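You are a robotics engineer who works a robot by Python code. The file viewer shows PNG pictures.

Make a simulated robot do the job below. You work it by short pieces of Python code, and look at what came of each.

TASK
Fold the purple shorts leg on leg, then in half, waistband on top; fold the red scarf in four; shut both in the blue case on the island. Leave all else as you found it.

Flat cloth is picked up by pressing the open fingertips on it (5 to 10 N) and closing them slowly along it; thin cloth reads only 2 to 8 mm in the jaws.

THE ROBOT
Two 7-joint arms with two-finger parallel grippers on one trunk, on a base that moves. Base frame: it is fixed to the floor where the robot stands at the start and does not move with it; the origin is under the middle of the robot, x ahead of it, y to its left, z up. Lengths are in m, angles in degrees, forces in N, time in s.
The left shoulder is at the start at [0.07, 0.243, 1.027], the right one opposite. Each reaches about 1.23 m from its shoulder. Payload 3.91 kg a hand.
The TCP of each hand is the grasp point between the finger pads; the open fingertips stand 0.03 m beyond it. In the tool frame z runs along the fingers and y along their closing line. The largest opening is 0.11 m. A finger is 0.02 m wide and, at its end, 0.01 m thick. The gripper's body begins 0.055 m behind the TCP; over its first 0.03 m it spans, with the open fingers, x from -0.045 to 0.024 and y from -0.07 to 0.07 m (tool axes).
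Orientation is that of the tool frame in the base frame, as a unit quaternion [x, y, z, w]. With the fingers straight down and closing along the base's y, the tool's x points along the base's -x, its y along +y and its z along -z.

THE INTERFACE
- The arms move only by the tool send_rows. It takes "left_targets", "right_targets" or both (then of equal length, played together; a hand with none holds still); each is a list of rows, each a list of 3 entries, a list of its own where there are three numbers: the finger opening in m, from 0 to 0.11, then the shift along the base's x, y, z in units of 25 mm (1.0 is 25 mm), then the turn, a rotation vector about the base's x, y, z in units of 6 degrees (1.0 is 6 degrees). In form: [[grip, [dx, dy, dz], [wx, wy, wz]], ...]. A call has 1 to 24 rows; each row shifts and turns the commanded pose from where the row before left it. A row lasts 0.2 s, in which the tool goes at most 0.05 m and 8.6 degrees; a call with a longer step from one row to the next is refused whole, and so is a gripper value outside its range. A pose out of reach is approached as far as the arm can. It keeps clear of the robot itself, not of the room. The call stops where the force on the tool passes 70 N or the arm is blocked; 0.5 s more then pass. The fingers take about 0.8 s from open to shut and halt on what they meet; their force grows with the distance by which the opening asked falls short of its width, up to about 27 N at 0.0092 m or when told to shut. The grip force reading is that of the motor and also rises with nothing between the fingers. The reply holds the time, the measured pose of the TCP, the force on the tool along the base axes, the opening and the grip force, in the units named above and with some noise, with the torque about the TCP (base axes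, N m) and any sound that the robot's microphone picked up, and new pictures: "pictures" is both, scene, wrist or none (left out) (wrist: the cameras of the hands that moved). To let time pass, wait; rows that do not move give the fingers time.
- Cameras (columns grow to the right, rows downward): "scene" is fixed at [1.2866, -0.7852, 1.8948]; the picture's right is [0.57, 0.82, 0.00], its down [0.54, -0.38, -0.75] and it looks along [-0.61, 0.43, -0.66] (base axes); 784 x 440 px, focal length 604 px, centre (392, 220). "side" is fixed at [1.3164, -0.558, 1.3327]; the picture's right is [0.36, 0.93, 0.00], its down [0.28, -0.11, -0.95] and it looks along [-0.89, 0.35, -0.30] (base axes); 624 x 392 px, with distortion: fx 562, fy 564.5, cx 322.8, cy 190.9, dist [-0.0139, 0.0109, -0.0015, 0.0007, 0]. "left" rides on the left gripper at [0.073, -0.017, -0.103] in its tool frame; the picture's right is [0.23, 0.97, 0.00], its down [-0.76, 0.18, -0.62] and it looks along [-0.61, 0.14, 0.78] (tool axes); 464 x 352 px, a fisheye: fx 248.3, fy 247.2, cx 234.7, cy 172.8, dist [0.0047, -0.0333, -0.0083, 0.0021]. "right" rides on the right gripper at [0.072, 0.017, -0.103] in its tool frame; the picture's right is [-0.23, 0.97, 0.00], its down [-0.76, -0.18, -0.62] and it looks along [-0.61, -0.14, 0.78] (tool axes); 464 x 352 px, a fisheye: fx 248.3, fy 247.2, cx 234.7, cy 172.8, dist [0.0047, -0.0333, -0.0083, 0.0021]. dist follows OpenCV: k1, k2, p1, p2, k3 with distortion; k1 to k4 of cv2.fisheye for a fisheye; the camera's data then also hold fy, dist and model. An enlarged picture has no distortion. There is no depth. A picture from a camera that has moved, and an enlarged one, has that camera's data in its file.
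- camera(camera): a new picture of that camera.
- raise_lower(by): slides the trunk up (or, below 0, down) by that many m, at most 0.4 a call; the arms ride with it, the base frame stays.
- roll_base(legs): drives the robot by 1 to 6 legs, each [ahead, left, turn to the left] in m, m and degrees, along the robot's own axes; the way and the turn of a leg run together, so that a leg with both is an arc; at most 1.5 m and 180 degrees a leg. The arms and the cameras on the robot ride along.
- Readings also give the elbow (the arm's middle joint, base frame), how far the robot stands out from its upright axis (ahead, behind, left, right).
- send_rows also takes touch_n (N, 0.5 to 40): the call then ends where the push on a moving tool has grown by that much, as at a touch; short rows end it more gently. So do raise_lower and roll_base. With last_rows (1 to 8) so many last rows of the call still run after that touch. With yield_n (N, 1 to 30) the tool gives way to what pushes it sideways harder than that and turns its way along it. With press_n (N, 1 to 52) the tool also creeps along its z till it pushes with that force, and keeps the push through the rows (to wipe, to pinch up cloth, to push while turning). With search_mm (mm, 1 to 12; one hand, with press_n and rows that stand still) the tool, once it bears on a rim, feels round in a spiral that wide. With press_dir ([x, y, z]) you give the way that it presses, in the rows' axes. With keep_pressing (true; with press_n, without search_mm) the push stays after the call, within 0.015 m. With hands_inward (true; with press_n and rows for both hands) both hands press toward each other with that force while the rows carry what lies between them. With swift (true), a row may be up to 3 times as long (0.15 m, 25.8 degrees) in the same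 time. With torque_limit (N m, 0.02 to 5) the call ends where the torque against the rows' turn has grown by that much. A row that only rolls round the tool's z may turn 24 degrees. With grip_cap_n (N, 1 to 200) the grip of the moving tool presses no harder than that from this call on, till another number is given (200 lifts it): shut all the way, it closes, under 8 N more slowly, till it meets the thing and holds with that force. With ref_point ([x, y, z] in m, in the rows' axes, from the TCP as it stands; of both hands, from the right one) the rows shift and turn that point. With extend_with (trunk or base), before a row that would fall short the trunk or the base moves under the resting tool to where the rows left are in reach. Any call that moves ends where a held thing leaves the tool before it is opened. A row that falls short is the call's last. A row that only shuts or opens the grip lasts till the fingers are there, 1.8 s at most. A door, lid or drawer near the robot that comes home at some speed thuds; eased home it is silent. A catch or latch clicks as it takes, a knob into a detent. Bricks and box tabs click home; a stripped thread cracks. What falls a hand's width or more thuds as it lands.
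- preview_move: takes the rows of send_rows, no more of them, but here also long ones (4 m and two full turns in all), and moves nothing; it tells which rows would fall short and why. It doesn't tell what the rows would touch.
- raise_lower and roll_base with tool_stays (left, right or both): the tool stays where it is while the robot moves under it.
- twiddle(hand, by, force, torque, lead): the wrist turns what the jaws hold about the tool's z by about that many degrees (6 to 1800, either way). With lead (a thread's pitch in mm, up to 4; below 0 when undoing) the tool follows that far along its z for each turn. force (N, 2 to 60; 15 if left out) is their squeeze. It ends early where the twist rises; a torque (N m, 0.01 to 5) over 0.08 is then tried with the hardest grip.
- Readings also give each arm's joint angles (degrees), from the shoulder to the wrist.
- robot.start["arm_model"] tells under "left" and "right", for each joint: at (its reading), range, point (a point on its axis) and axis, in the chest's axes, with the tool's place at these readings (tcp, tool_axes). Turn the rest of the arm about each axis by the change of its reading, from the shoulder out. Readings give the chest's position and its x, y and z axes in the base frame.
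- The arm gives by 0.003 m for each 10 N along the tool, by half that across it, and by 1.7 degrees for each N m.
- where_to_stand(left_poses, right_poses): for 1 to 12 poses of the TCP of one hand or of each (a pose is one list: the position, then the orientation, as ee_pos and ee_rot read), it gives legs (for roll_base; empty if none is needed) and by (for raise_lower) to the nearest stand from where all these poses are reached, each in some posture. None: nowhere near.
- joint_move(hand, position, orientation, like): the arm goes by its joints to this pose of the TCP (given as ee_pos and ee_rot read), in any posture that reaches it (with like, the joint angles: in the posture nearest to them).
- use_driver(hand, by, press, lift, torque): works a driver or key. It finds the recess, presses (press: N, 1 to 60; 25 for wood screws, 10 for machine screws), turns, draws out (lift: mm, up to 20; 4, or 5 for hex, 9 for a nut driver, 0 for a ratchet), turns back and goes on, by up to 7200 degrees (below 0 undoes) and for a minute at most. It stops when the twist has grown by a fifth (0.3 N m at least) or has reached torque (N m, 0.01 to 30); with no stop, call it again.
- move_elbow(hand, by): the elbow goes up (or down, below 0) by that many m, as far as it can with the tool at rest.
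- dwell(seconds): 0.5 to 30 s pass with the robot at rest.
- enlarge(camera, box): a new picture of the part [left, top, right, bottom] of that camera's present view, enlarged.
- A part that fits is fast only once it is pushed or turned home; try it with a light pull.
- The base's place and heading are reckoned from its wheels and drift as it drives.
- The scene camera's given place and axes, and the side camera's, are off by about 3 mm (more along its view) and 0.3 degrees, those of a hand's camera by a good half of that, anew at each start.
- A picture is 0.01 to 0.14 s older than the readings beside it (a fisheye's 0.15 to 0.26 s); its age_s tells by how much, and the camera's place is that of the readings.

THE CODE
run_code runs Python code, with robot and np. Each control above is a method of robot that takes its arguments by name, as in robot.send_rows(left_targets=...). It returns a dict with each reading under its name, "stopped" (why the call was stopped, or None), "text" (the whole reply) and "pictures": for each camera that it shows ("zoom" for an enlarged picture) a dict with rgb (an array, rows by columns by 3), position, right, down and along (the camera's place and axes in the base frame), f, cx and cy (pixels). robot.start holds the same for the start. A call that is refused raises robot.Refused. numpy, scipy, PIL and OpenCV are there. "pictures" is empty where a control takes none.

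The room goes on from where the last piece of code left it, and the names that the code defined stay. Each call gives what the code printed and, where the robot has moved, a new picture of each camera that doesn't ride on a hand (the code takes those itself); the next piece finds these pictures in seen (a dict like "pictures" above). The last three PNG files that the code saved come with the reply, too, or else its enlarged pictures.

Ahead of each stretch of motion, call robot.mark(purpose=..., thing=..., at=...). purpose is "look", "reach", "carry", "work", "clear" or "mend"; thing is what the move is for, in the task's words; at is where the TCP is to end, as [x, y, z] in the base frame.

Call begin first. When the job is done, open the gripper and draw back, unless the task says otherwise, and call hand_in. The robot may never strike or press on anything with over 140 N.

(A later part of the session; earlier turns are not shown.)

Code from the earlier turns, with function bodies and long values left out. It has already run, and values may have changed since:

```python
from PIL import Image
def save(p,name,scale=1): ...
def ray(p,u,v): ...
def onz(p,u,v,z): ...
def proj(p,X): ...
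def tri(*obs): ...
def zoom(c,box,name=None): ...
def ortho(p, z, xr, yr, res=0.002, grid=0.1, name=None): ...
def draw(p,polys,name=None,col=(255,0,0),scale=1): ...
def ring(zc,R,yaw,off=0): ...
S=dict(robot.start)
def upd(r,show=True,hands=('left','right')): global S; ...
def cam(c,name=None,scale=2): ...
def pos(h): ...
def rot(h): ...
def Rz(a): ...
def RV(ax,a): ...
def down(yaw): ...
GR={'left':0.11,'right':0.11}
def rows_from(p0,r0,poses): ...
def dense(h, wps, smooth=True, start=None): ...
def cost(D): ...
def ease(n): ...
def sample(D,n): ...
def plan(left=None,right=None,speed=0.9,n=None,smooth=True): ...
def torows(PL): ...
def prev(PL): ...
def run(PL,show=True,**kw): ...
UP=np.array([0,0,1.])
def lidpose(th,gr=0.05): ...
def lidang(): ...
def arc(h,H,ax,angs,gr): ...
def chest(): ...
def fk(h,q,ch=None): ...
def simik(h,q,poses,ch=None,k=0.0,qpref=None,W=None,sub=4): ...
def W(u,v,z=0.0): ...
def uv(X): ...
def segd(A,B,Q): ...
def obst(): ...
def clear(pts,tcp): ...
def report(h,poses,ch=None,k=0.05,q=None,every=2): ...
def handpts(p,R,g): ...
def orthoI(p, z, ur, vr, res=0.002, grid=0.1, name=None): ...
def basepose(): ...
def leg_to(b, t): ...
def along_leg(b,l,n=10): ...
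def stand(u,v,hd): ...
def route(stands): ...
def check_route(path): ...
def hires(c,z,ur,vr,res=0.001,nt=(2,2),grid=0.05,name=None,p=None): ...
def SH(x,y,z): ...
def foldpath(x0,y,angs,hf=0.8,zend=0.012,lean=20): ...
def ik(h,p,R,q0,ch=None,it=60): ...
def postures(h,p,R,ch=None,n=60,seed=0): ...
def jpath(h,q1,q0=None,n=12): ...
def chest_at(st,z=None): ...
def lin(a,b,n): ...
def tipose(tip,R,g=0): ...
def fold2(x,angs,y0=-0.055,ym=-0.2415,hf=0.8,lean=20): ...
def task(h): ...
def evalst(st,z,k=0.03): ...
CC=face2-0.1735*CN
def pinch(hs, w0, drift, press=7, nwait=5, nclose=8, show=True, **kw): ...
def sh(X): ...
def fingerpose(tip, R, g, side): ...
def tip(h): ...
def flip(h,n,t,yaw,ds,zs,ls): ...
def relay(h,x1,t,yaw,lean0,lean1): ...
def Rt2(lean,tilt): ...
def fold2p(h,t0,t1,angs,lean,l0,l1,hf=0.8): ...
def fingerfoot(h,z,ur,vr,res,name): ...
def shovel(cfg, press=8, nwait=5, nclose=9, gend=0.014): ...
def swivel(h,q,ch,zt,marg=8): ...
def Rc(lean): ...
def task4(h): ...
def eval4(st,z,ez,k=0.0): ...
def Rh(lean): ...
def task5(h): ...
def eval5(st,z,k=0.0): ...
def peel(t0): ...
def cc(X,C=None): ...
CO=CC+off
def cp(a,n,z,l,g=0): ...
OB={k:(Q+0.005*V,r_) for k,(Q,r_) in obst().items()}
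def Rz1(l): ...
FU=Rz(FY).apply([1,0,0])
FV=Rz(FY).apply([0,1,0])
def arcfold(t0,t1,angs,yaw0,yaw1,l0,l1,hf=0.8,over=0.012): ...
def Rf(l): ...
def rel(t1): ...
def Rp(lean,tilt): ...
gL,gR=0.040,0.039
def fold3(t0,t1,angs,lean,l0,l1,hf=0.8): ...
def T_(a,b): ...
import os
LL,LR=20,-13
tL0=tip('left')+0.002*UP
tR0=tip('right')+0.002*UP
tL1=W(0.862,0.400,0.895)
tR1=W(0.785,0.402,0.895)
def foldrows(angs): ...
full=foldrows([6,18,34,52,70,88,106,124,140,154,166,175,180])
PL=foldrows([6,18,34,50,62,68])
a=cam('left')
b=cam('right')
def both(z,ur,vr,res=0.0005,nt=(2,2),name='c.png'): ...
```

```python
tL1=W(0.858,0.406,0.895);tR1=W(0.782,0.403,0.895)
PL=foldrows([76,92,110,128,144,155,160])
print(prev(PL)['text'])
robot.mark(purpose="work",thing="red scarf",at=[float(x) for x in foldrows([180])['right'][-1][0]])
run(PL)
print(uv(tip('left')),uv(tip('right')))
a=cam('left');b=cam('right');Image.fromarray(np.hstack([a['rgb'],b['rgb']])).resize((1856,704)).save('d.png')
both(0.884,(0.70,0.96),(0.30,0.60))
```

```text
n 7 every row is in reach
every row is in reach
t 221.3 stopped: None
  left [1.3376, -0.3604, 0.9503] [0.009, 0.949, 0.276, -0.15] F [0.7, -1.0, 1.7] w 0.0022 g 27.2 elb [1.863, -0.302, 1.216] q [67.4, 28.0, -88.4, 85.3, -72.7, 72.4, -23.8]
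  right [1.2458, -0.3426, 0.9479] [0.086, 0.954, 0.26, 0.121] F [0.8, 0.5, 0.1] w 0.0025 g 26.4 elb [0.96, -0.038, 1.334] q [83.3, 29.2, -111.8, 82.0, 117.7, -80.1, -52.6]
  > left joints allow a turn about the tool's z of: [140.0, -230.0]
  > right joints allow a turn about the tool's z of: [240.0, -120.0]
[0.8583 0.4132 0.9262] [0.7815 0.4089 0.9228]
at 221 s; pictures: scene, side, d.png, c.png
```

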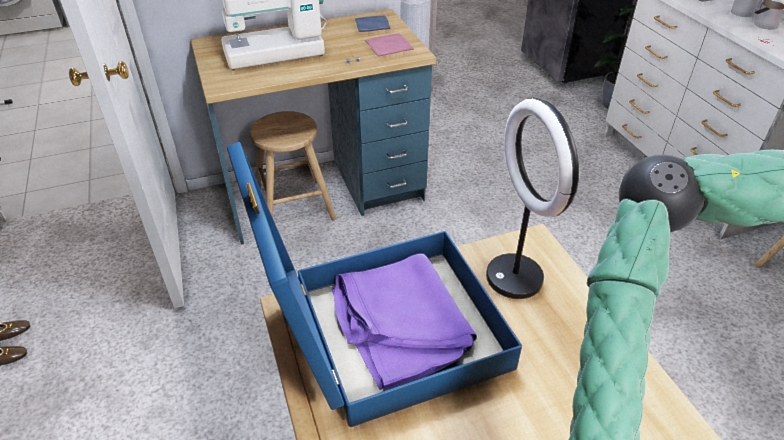

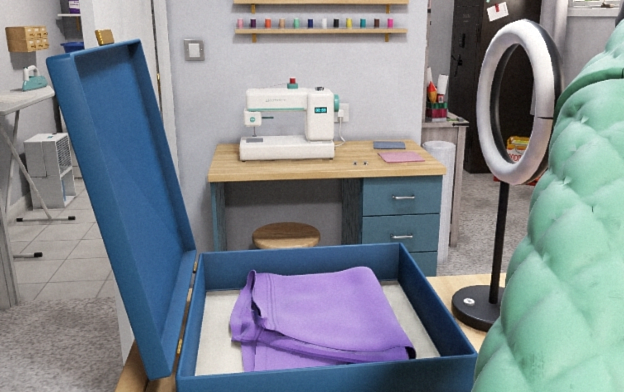

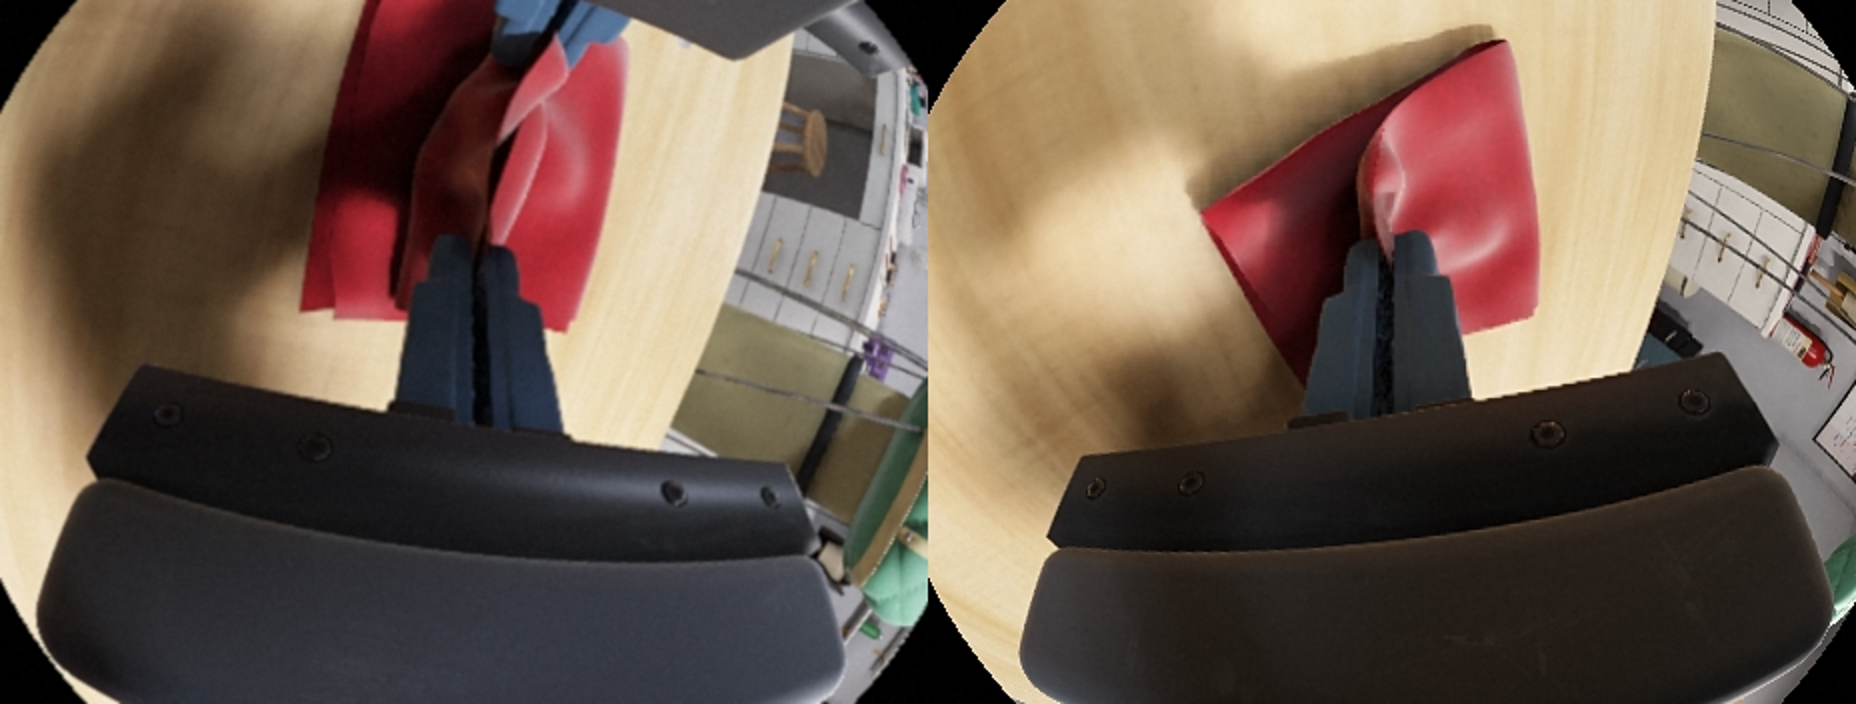

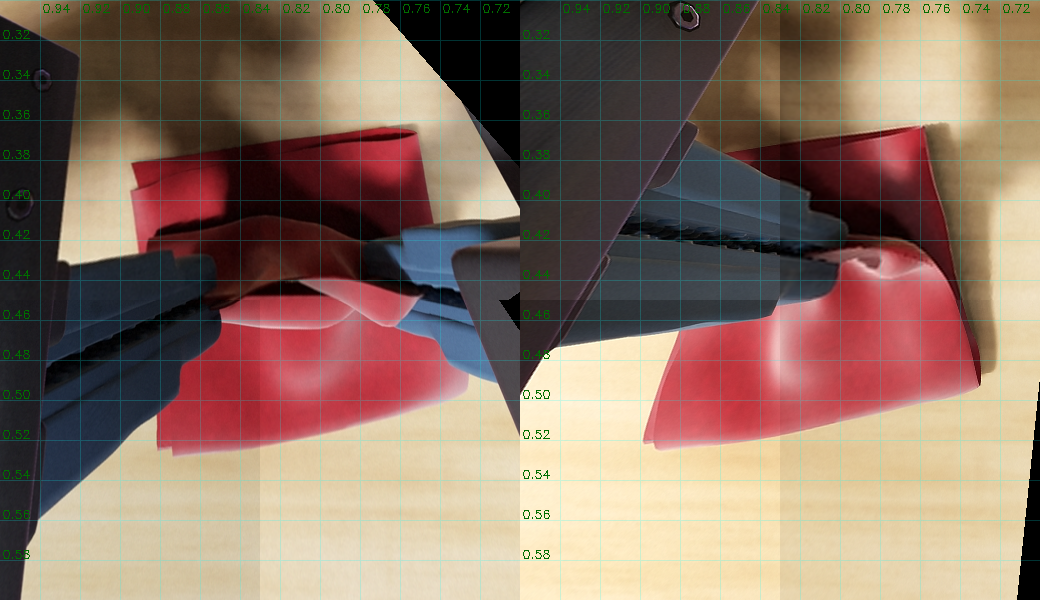

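```python
tL1=W(0.858,0.407,0.900);tR1=W(0.781,0.402,0.901)
PL=foldrows([168,176,180])
def rel(t1,L):
    seq=[(0.000,0.000,-32,0.016),(0.001,0.001,-30,0.018),(0.006,0.002,-26,0.018),(0.016,0.002,-20,0.020),(0.030,0.001,-14,0.022),(0.045,0.002,-8,0.024),(0.056,0.010,-4,0.028)]
    return [tipose(t1-d*FV+z*UP,Rp(L,t),g) for d,z,t,g in seq]
PL['left']+=rel(tL1,LL);PL['right']+=rel(tR1,LR)
# then rise and come back over the packet
upL=[tipose(W(0.880,0.355,0.935),Rp(LL,-1),0.032),tipose(W(0.884,0.375,0.962),Rp(LL,1),0.036),tipose(W(0.884,0.405,0.977),Rp(LL,2.5),0.04),tipose(W(0.882,0.428,0.982),Rp(LL,2.5),0.04),tipose(W(0.880,0.436,0.982),Rp(LL,2.5),0.04)]
upR=[tipose(W(0.788,0.350,0.936),Rp(LR,-1),0.032),tipose(W(0.785,0.368,0.962),Rp(LR,1),0.036),tipose(W(0.780,0.397,0.977),Rp(LR,2.5),0.04),tipose(W(0.776,0.419,0.982),Rp(LR,2.5),0.04),tipose(W(0.774,0.426,0.982),Rp(LR,2.5),0.04)]
PL2={'left':PL['left'][3:]+upL,'right':PL['right'][3:]+upR}
PLall={'left':PL['left']+upL,'right':PL['right']+upR}
print(prev(PLall)['text'])
robot.mark(purpose="work",thing="red scarf",at=[float(x) for x in PL['right'][2][0]])
run({h:v[:3] for h,v in PL.items()},show=False)
robot.mark(purpose="clear",thing="red scarf",at=[float(x) for x in PL2['right'][-1][0]])
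run(PL2)
a=cam('left');b=cam('right');Image.fromarray(np.hstack([a['rgb'],b['rgb']])).resize((1856,704)).save('d.png')
both(0.888,(0.70,0.96),(0.30,0.60))
```

```text
n 15 every row is in reach
every row is in reach
t 226.0 stopped: None
  left [1.3668, -0.3279, 1.0106] [0.065, 0.983, -0.013, -0.172] F [0.7, -1.7, 0.4] w 0.0398 g 0.0 elb [1.928, -0.31, 1.286] q [75.4, 35.8, -95.5, 109.5, -108.2, 61.0, -3.6]
  right [1.2441, -0.3073, 1.0117] [0.06, 0.991, -0.027, 0.113] F [0.3, 0.3, 0.2] w 0.0401 g 0.1 elb [0.885, 0.044, 1.405] q [92.1, 41.1, -115.3, 107.5, 89.9, -54.5, -36.8]
  > left joints allow a turn about the tool's z of: [170.0, -220.0]
  > right joints allow a turn about the tool's z of: [210.0, -130.0]
at 226 s; pictures: scene, side, d.png, c.png
```

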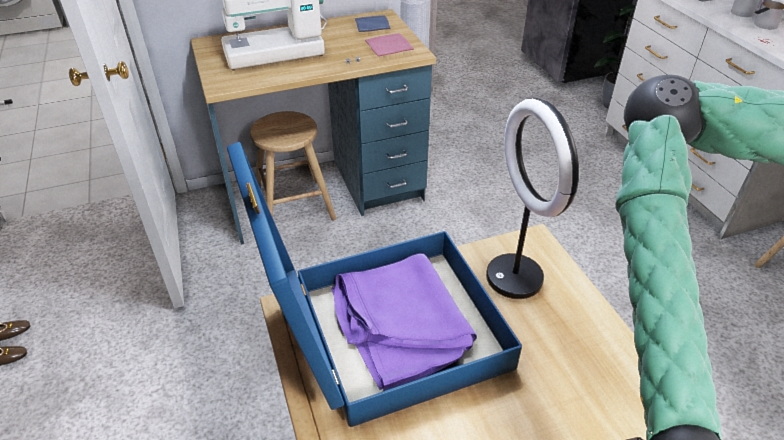

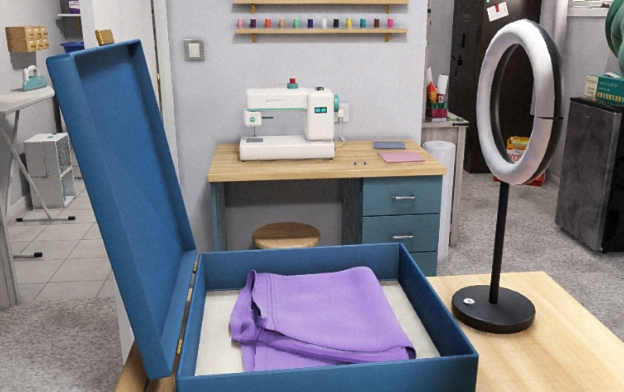

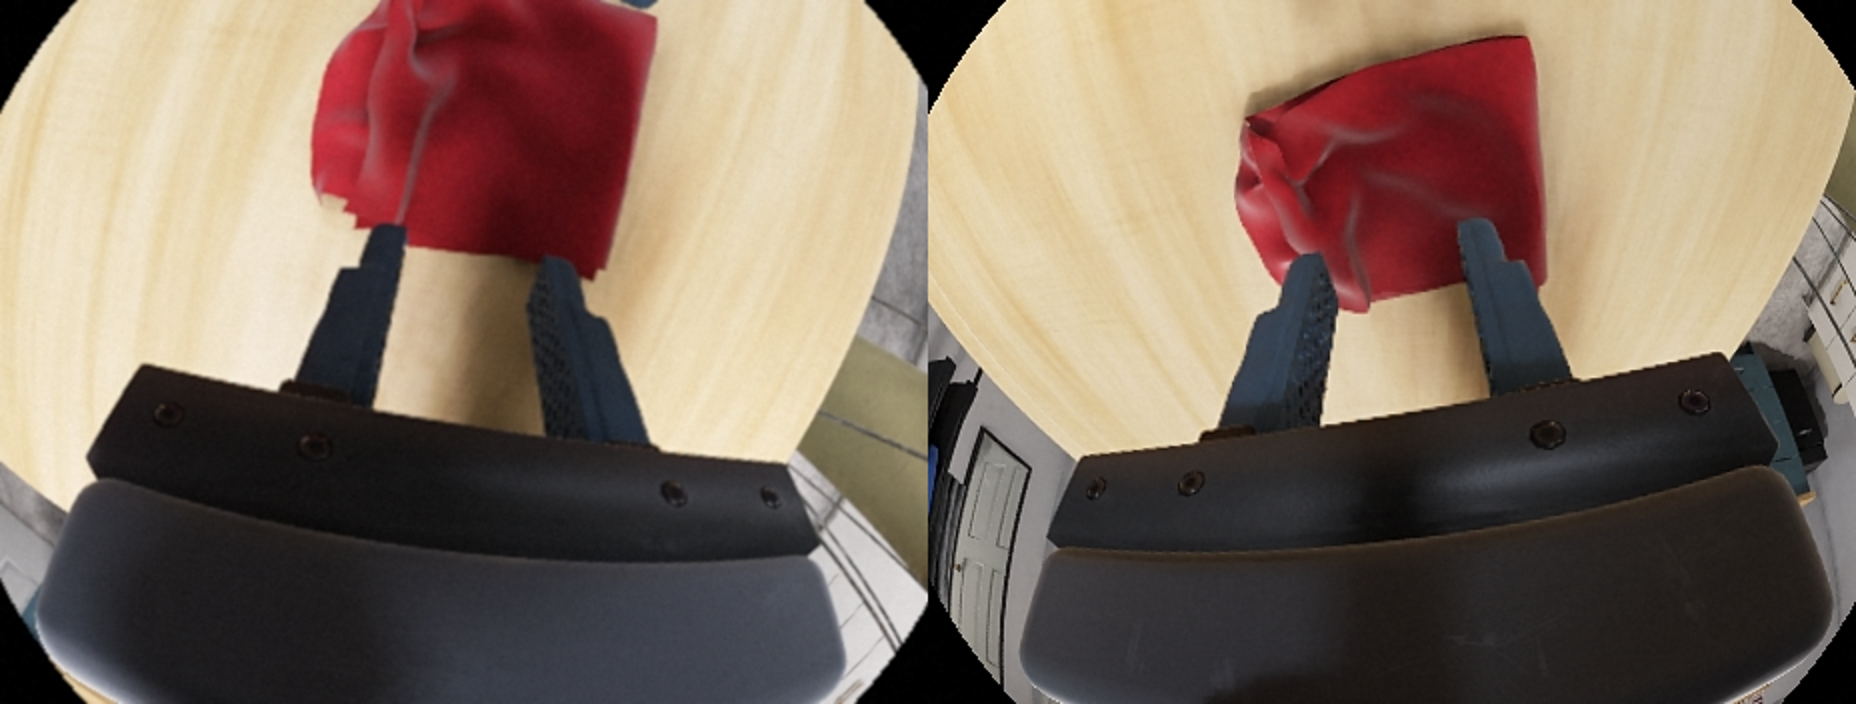

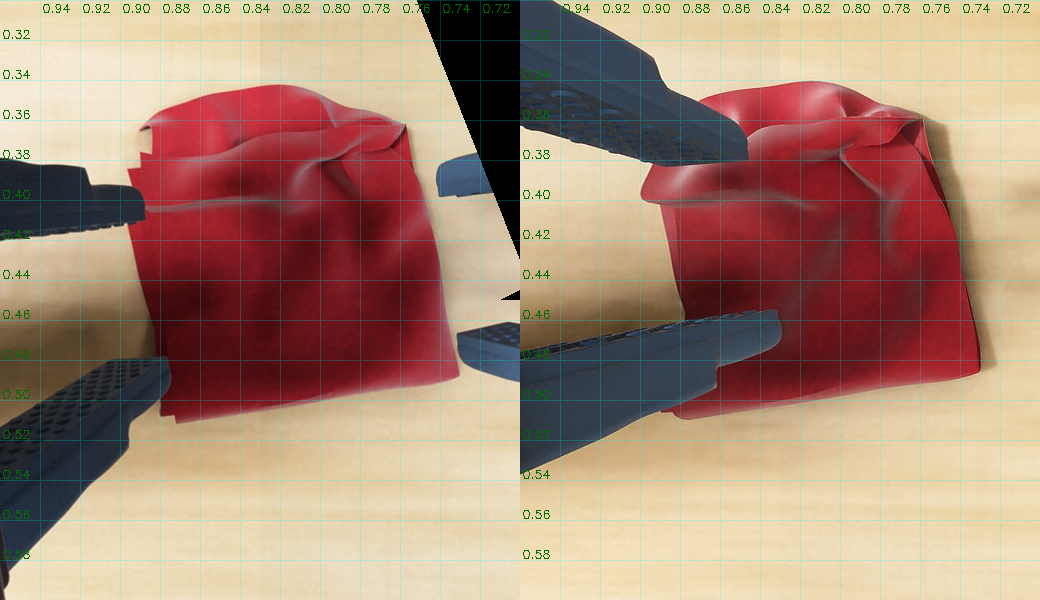

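```python
z1=zoom('left',(140,0,260,120),'a.png')
z2=zoom('right',(135,40,255,160),'b.png')
Image.fromarray(np.hstack([z1['rgb'],z2['rgb']])).resize((1856,928),Image.BICUBIC).save('c.png')
os.remove('a.png');os.remove('b.png')
print(z1['rgb'].shape,uv(z1['position']),uv(z2['position']))
```

```text
(464, 464, 3) [0.859  0.4237 1.1333] [0.6702 0.4336 1.0957]
at 226 s; pictures: c.png
```

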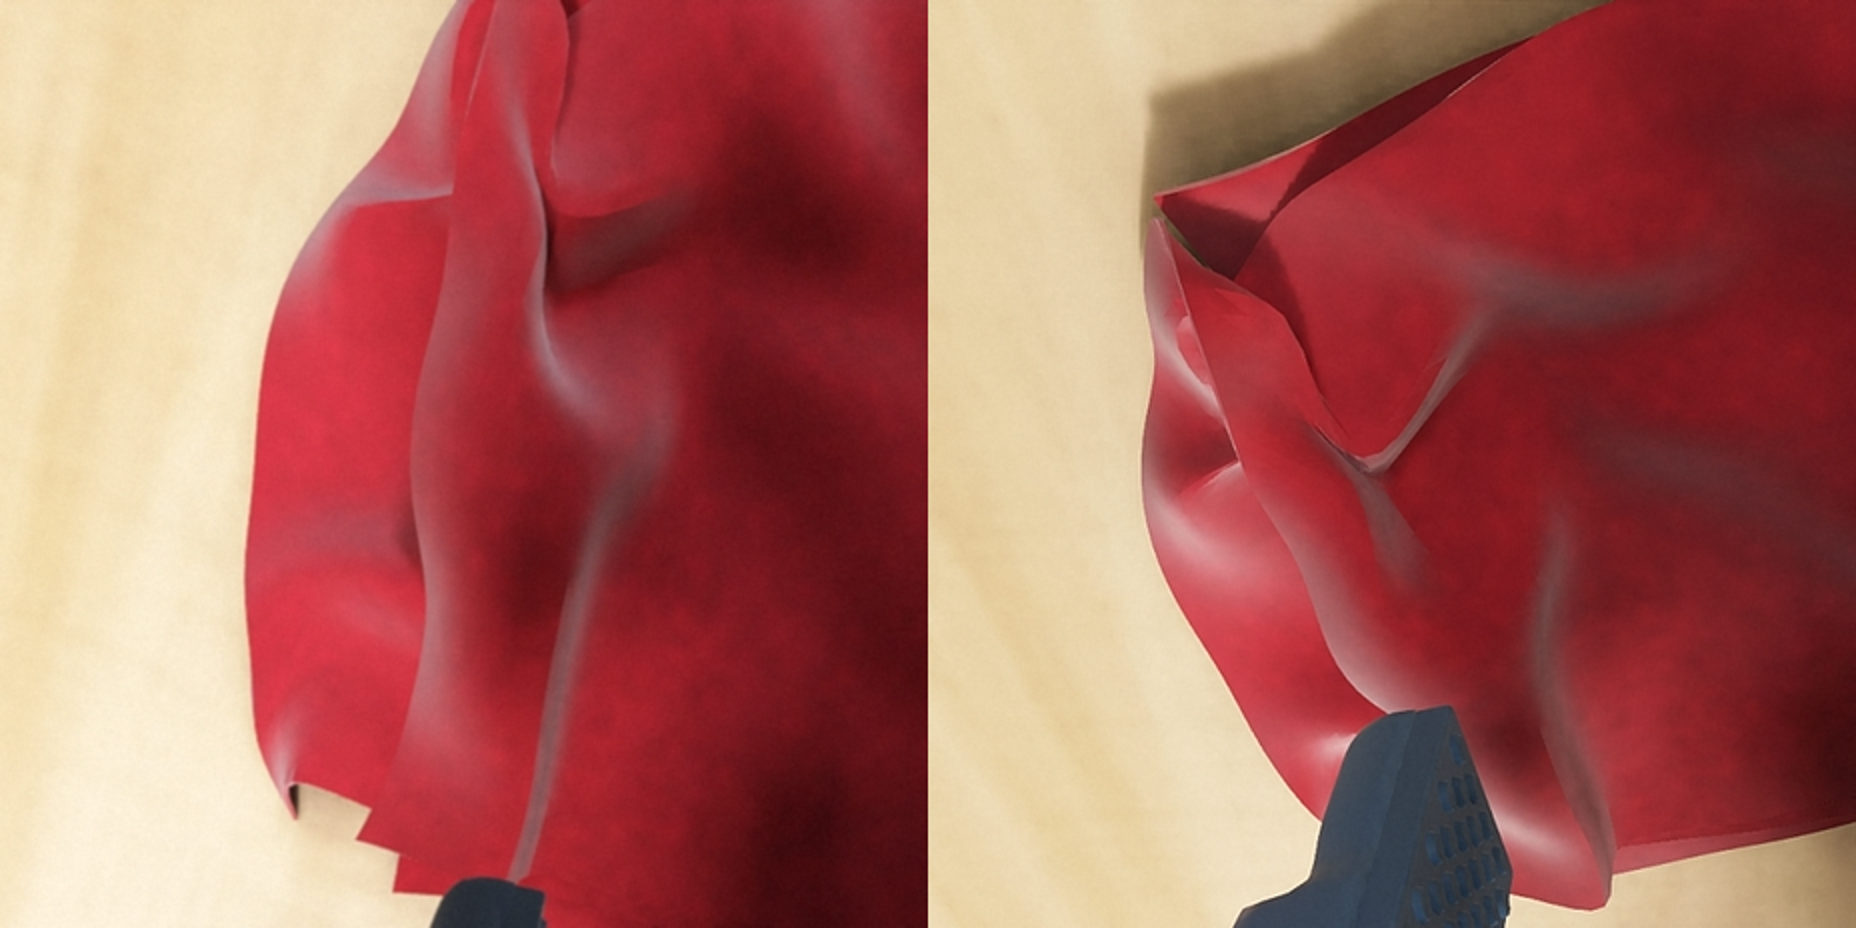

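```python
print(CO,CC,uv(CC),OB.keys() if hasattr(OB,'keys') else type(OB))
print(S['trunk travel left (down, up)'],S['chest position'],S['robot x, y, heading'],S['stands out'])
```

```text
[ 0.63086835 -0.2991539   0.        ] [ 0.64369825 -0.3055097   0.        ] [0.187  0.2688 0.    ] dict_keys(['ring', 'lid'])
[-0.851, 0.089] [1.5783, 0.3289, 1.4045] [1.581, 0.3422, -108.1] [0.79, 0.27, 0.61, 0.67]
at 226 s; pictures: none, as the robot has not moved
```

```python
g0=0.055
iL=W(0.848,0.506)-0.038*FV;iR=W(0.760,0.4923)-0.038*FV;iL[2]=0;iR[2]=0
PL=plan(left=[fingerpose(iL+0.925*UP+0.008*FU,Rp(LL,-1),g0,-1),fingerpose(iL+0.893*UP,Rp(LL,-1),g0,-1)],right=[fingerpose(iR+0.925*UP-0.005*FU,Rp(LR,-1),g0,-1),fingerpose(iR+0.893*UP,Rp(LR,-1),g0,-1)],speed=0.55)
print(prev(PL)['text'])
robot.mark(purpose="reach",thing="red scarf",at=[float(x) for x in PL['right'][-1][0]])
run(PL)
fingerfoot('left',0.887,(0.70,0.94),(0.32,0.56),0.0004,'a.png')
fingerfoot('right',0.887,(0.70,0.94),(0.32,0.56),0.0004,'b.png')
Image.fromarray(np.hstack([np.array(Image.open('a.png')),np.array(Image.open('b.png'))])).save('c.png');os.remove('a.png');os.remove('b.png')
a=cam('left');b=cam('right');Image.fromarray(np.hstack([a['rgb'],b['rgb']])).resize((1856,704)).save('d.png')
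```

```text
n 6 every row is in reach
every row is in reach
t 227.7 stopped: None
  left [1.3523, -0.2635, 0.9214] [0.06, 0.983, 0.017, -0.175] F [0.6, -1.0, 0.3] w 0.0548 g 0.2 elb [1.906, -0.297, 1.226] q [68.3, 32.7, -98.0, 108.9, -114.4, 57.6, 0.9]
  right [1.2469, -0.252, 0.9225] [0.063, 0.991, 0.0, 0.114] F [0.1, 0.5, 0.2] w 0.055 g 0.1 elb [0.882, 0.051, 1.361] q [86.2, 41.7, -118.8, 108.5, 84.6, -50.6, -34.4]
  > left joints allow a turn about the tool's z of: [190.0, -220.0]
  > right joints allow a turn about the tool's z of: [210.0, -130.0]
at 228 s; pictures: scene, side, c.png, d.png
```

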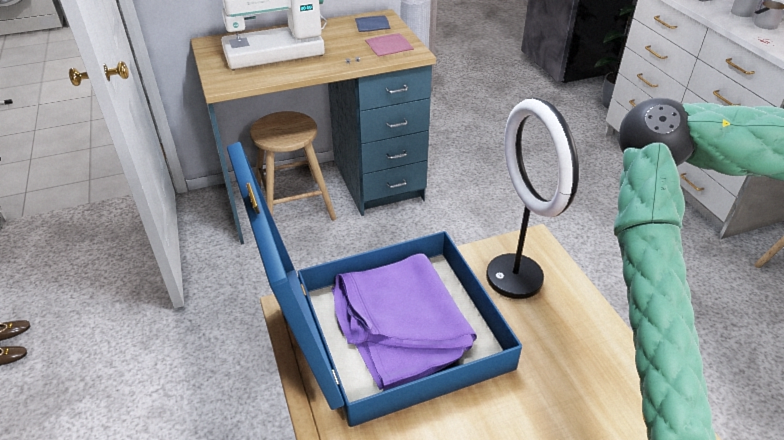

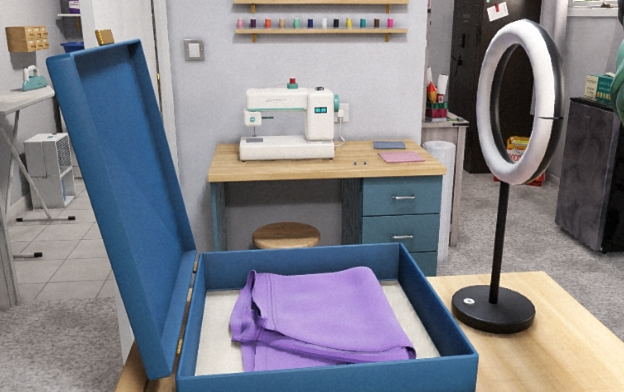

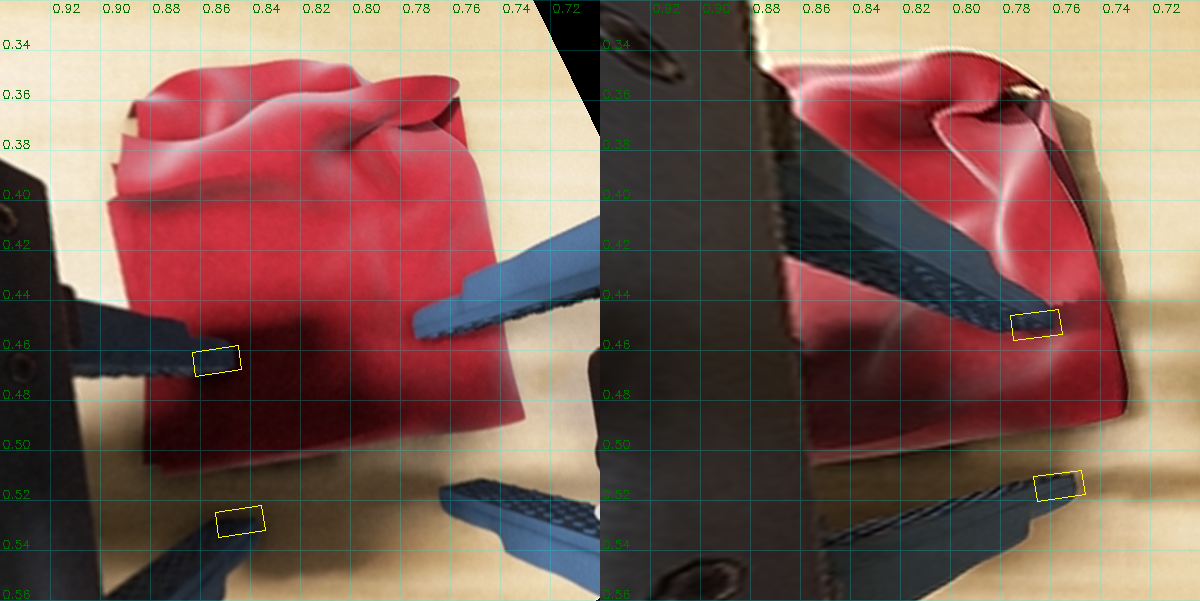

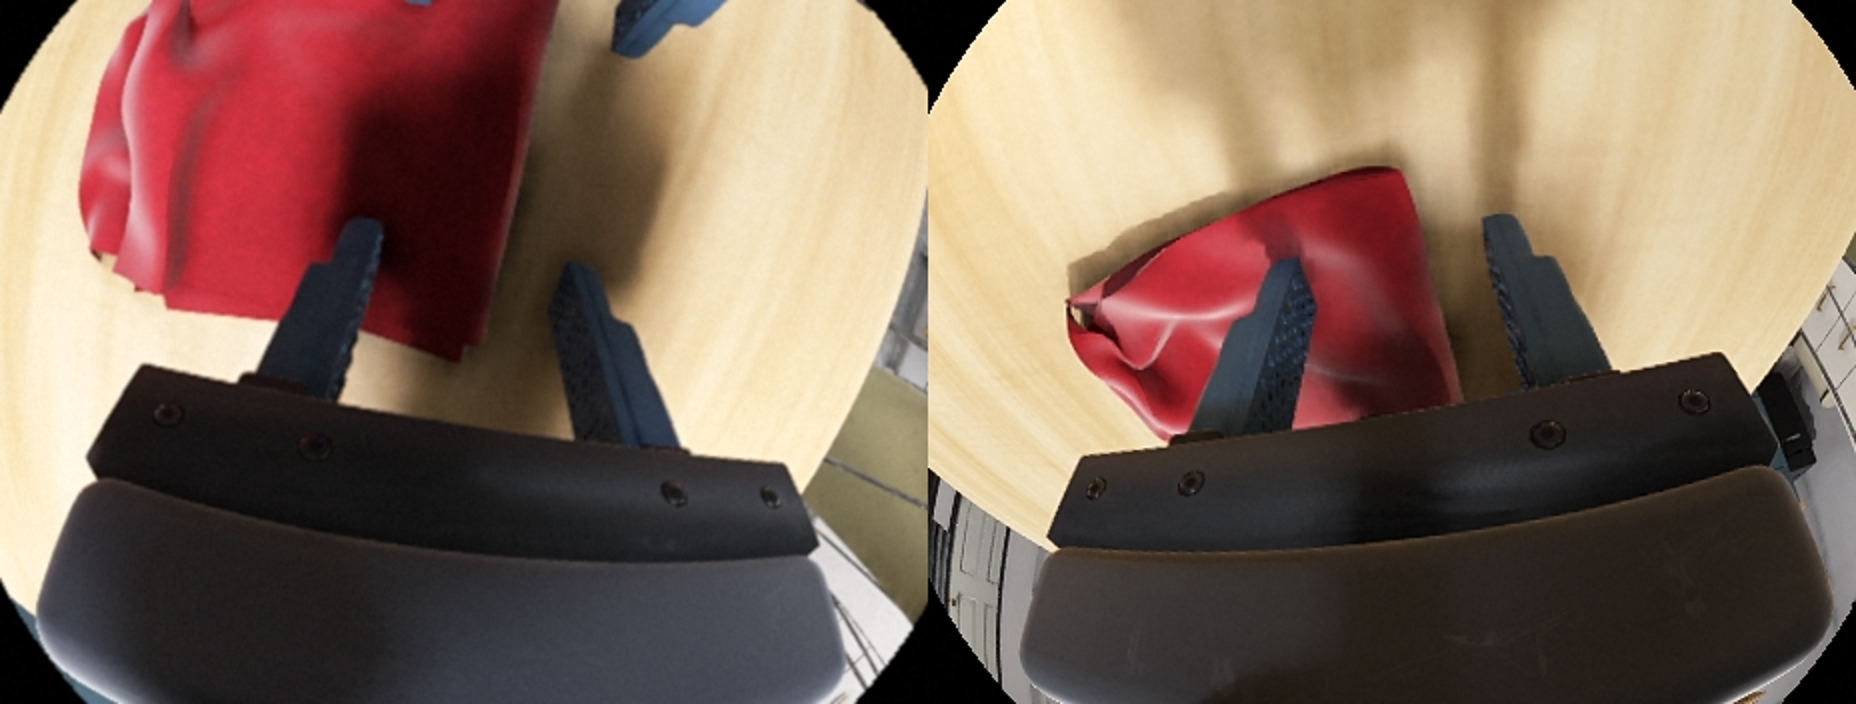

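```python
T={};g1=0.032
for h,L in(('left',LL),('right',LR)):
    b=pos(h)+rot(h).apply([0,g0/2,0.03])
    ps=[fingerpose(b,Rp(L,-1),g0,1)]*3+[fingerpose(b,Rp(L,-1),g,1) for g in np.linspace(g0,g1,6)[1:]]
    print(uv(b),uv(ps[-1][0])-uv(ps[0][0]))
    T[h+'_targets']=rows_from(ps[0][0],ps[0][1],ps);GR[h]=g1
robot.mark(purpose="work",thing="red scarf",at=[float(x) for x in ps[-1][0]])
upd(robot.send_rows(**T,press_n=3),True,('left','right'))
print(uv(tip('left')),uv(tip('right')))
def feet(z,ur,vr,res=0.0004):
    fingerfoot('left',z,ur,vr,res,'_a.png');fingerfoot('right',z,ur,vr,res,'_b.png')
    Image.fromarray(np.hstack([np.array(Image.open('_a.png')),np.array(Image.open('_b.png'))])).save('c.png');os.remove('_a.png');os.remove('_b.png')
def raw(name='d.png'):
    a=cam('left');b=cam('right');Image.fromarray(np.hstack([a['rgb'],b['rgb']])).resize((1856,704)).save(name);return a,b
feet(0.887,(0.70,0.94),(0.32,0.56));raw();
```

```text
[0.8448 0.5235 0.8936] [-0.0017  0.0114  0.0002]
[0.7571 0.5092 0.8937] [-0.0017  0.0114  0.0002]
t 229.7 stopped: None
  left [1.3519, -0.2526, 0.9167] [0.06, 0.983, 0.019, -0.172] F [0.8, -1.5, 0.5] w 0.0319 g 0.2 elb [1.904, -0.296, 1.221] q [67.7, 32.5, -98.2, 109.4, -115.3, 57.9, 2.0]
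  right [1.251, -0.2412, 0.9158] [0.06, 0.991, 0.002, 0.115] F [0.1, 0.4, 0.2] w 0.0321 g 0.0 elb [0.881, 0.053, 1.356] q [85.6, 41.9, -119.0, 109.3, 83.6, -50.5, -33.8]
  > left joints allow a turn about the tool's z of: [200.0, -220.0]
  > right joints allow a turn about the tool's z of: [210.0, -130.0]
[0.8456 0.5069 0.8885] [0.7621 0.4936 0.8866]
at 230 s; pictures: scene, side, c.png, d.png
```

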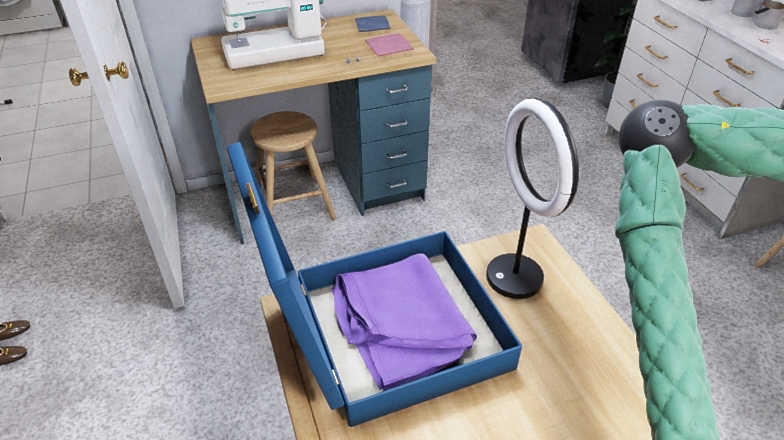

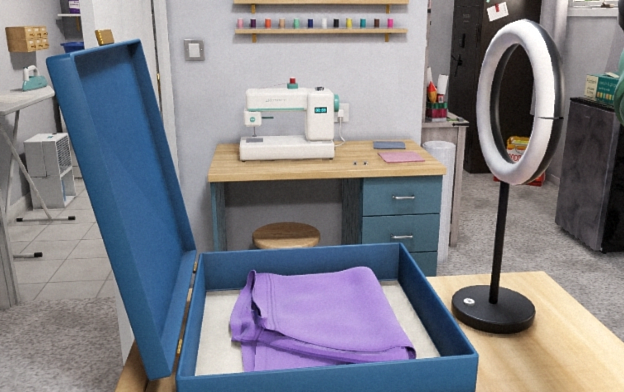

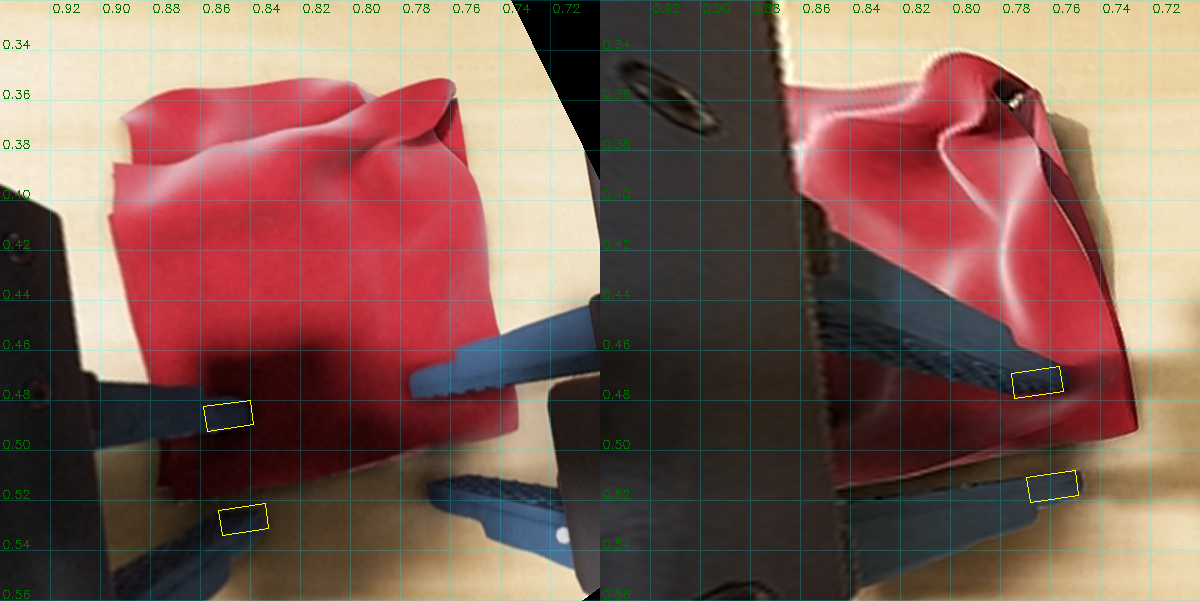

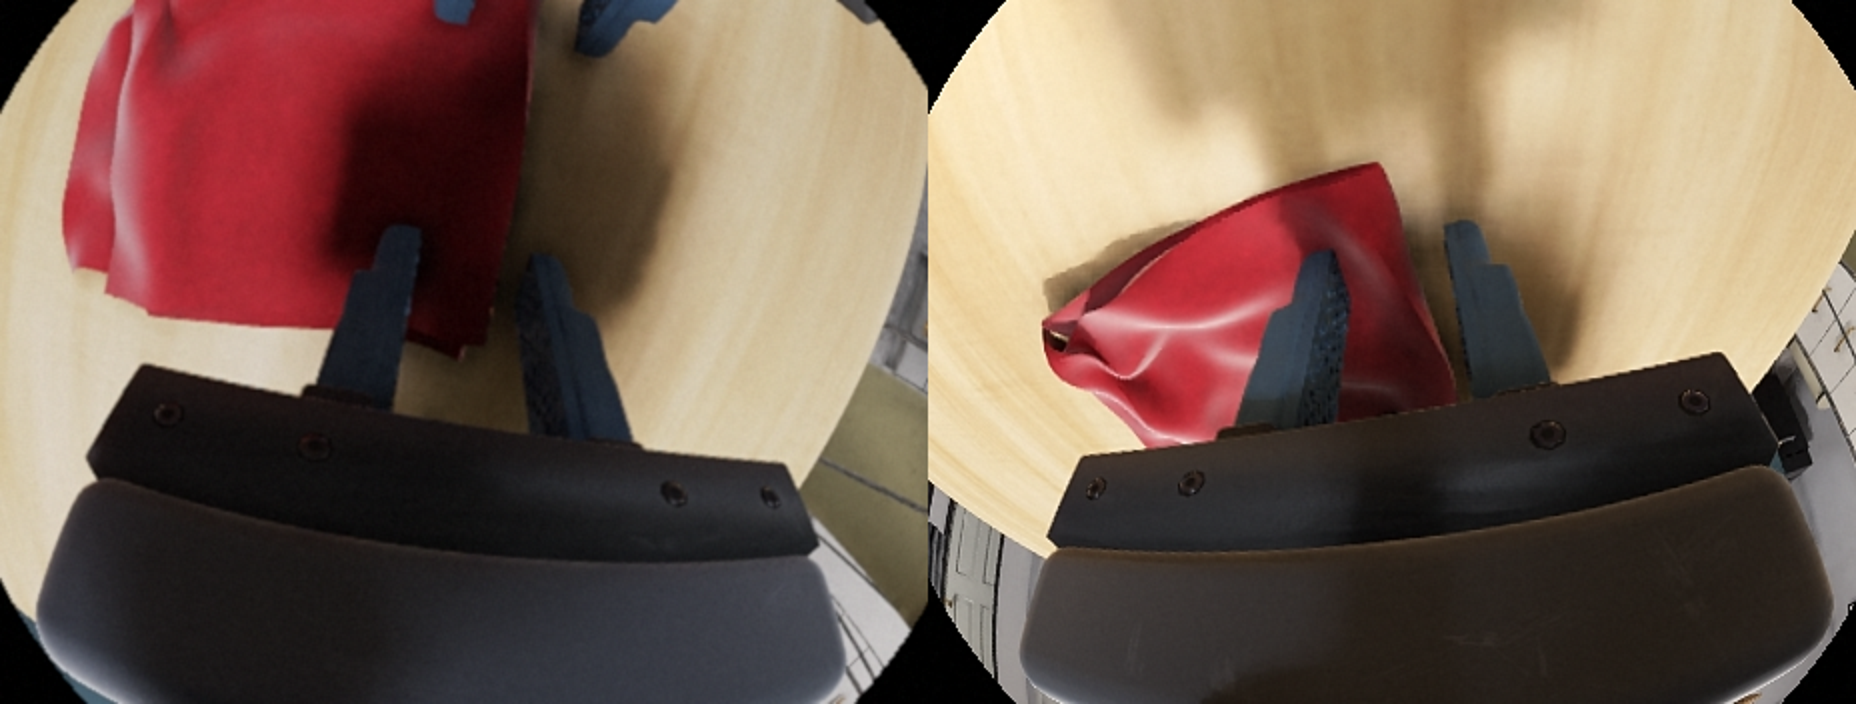

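```python
T={}
for h,L in(('left',LL),('right',LR)):
    b=pos(h)+rot(h).apply([0,-g1/2,0.03])
    p0=fingerpose(b,Rp(L,-1),g1,-1)
    ps=[fingerpose(b,Rp(L,t),g1,-1) for t in(2,4.8,4.8,4.8,4.8,4.8)]
    for g_ in np.linspace(g1,0,9)[1:]:
        ge=max(g_,0.014);tl=min(max(np.degrees(np.arcsin(0.0035/(ge+0.01))),4.8),8)
        p,R,_=fingerpose(b,Rp(L,tl),ge,-1);ps.append((p,R,g_))
    ps+=[ps[-1]]*3
    T[h+'_targets']=rows_from(p0[0],p0[1],ps);GR[h]=0.0
robot.mark(purpose="work",thing="red scarf",at=[float(x) for x in ps[-1][0]])
upd(robot.send_rows(**T,press_n=7),True,('left','right'))
print(uv(tip('left')),uv(tip('right')))
raw();
```

```text
t 234.0 stopped: None
  left [1.3499, -0.2564, 0.913] [0.07, 0.98, -0.057, -0.177] F [0.5, 0.1, 5.4] w 0.0116 g 24.0 elb [1.903, -0.294, 1.215] q [67.0, 32.2, -99.0, 111.2, -127.5, 58.8, 7.2]
  right [1.2509, -0.2454, 0.9133] [0.05, 0.99, -0.078, 0.108] F [0.7, 1.0, 7.7] w 0.0019 g 27.1 elb [0.874, 0.065, 1.349] q [84.5, 43.3, -118.9, 112.0, 70.0, -46.4, -26.6]
  > left joints allow a turn about the tool's z of: [220.0, -220.0]
  > right joints allow a turn about the tool's z of: [210.0, -150.0]
[0.8453 0.4983 0.8851] [0.7637 0.4849 0.8844]
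at 234 s; pictures: scene, side, d.png
```

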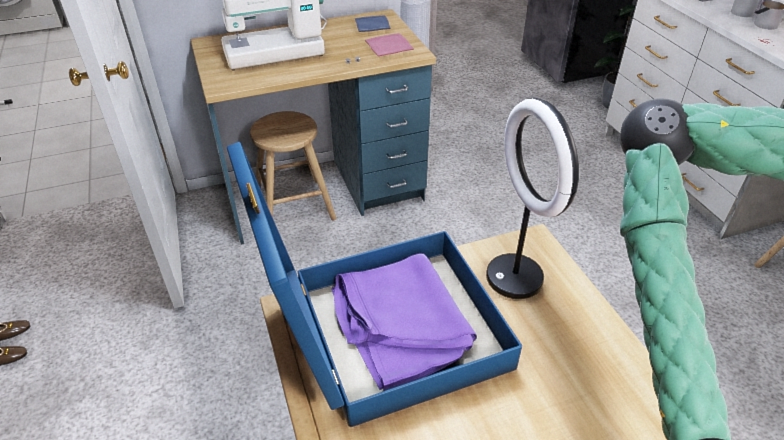

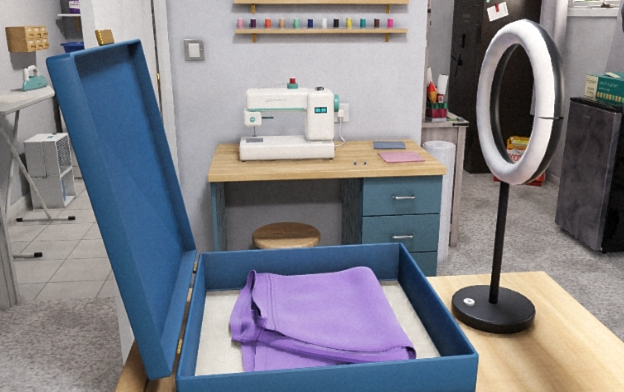

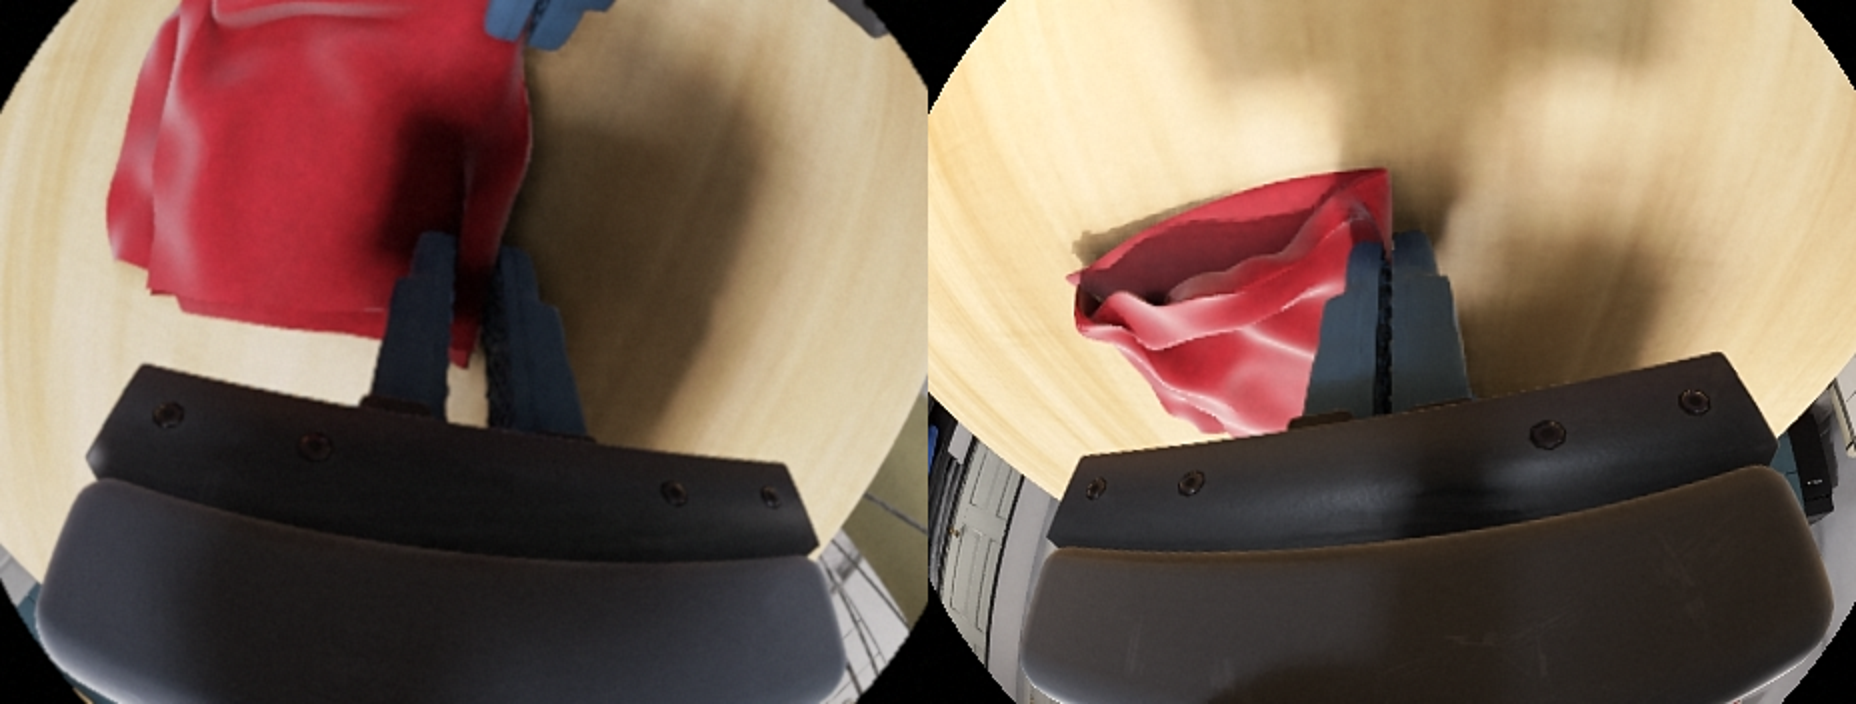

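```python
upd(robot.dwell(seconds=0.5),True,('left','right'))
z1=zoom('left',(170,70,290,190));z2=zoom('right',(140,60,260,180))
Image.fromarray(np.hstack([z1['rgb'],z2['rgb']])).resize((1856,928),Image.BICUBIC).save('d.png')
z3=zoom('left',(190,0,310,120));z4=zoom('right',(55,80,195,220))
Image.fromarray(np.hstack([z3['rgb'],z4['rgb']])).resize((1856,928),Image.BICUBIC).save('e.png')
feet(0.887,(0.70,0.94),(0.32,0.56))
```

```text
t 234.5 stopped: None
  left [1.3499, -0.2564, 0.913] [0.07, 0.98, -0.057, -0.177] F [0.9, 0.4, 5.4] w 0.0116 g 24.2 elb [1.903, -0.294, 1.215] q [67.0, 32.2, -99.0, 111.3, -127.5, 58.9, 7.2]
  right [1.2509, -0.2454, 0.9134] [0.05, 0.99, -0.077, 0.108] F [0.6, 1.0, 6.8] w 0.0019 g 27.4 elb [0.874, 0.065, 1.349] q [84.5, 43.3, -118.9, 112.0, 70.0, -46.4, -26.6]
at 235 s; pictures: scene, side, d.png, e.png, c.png
```

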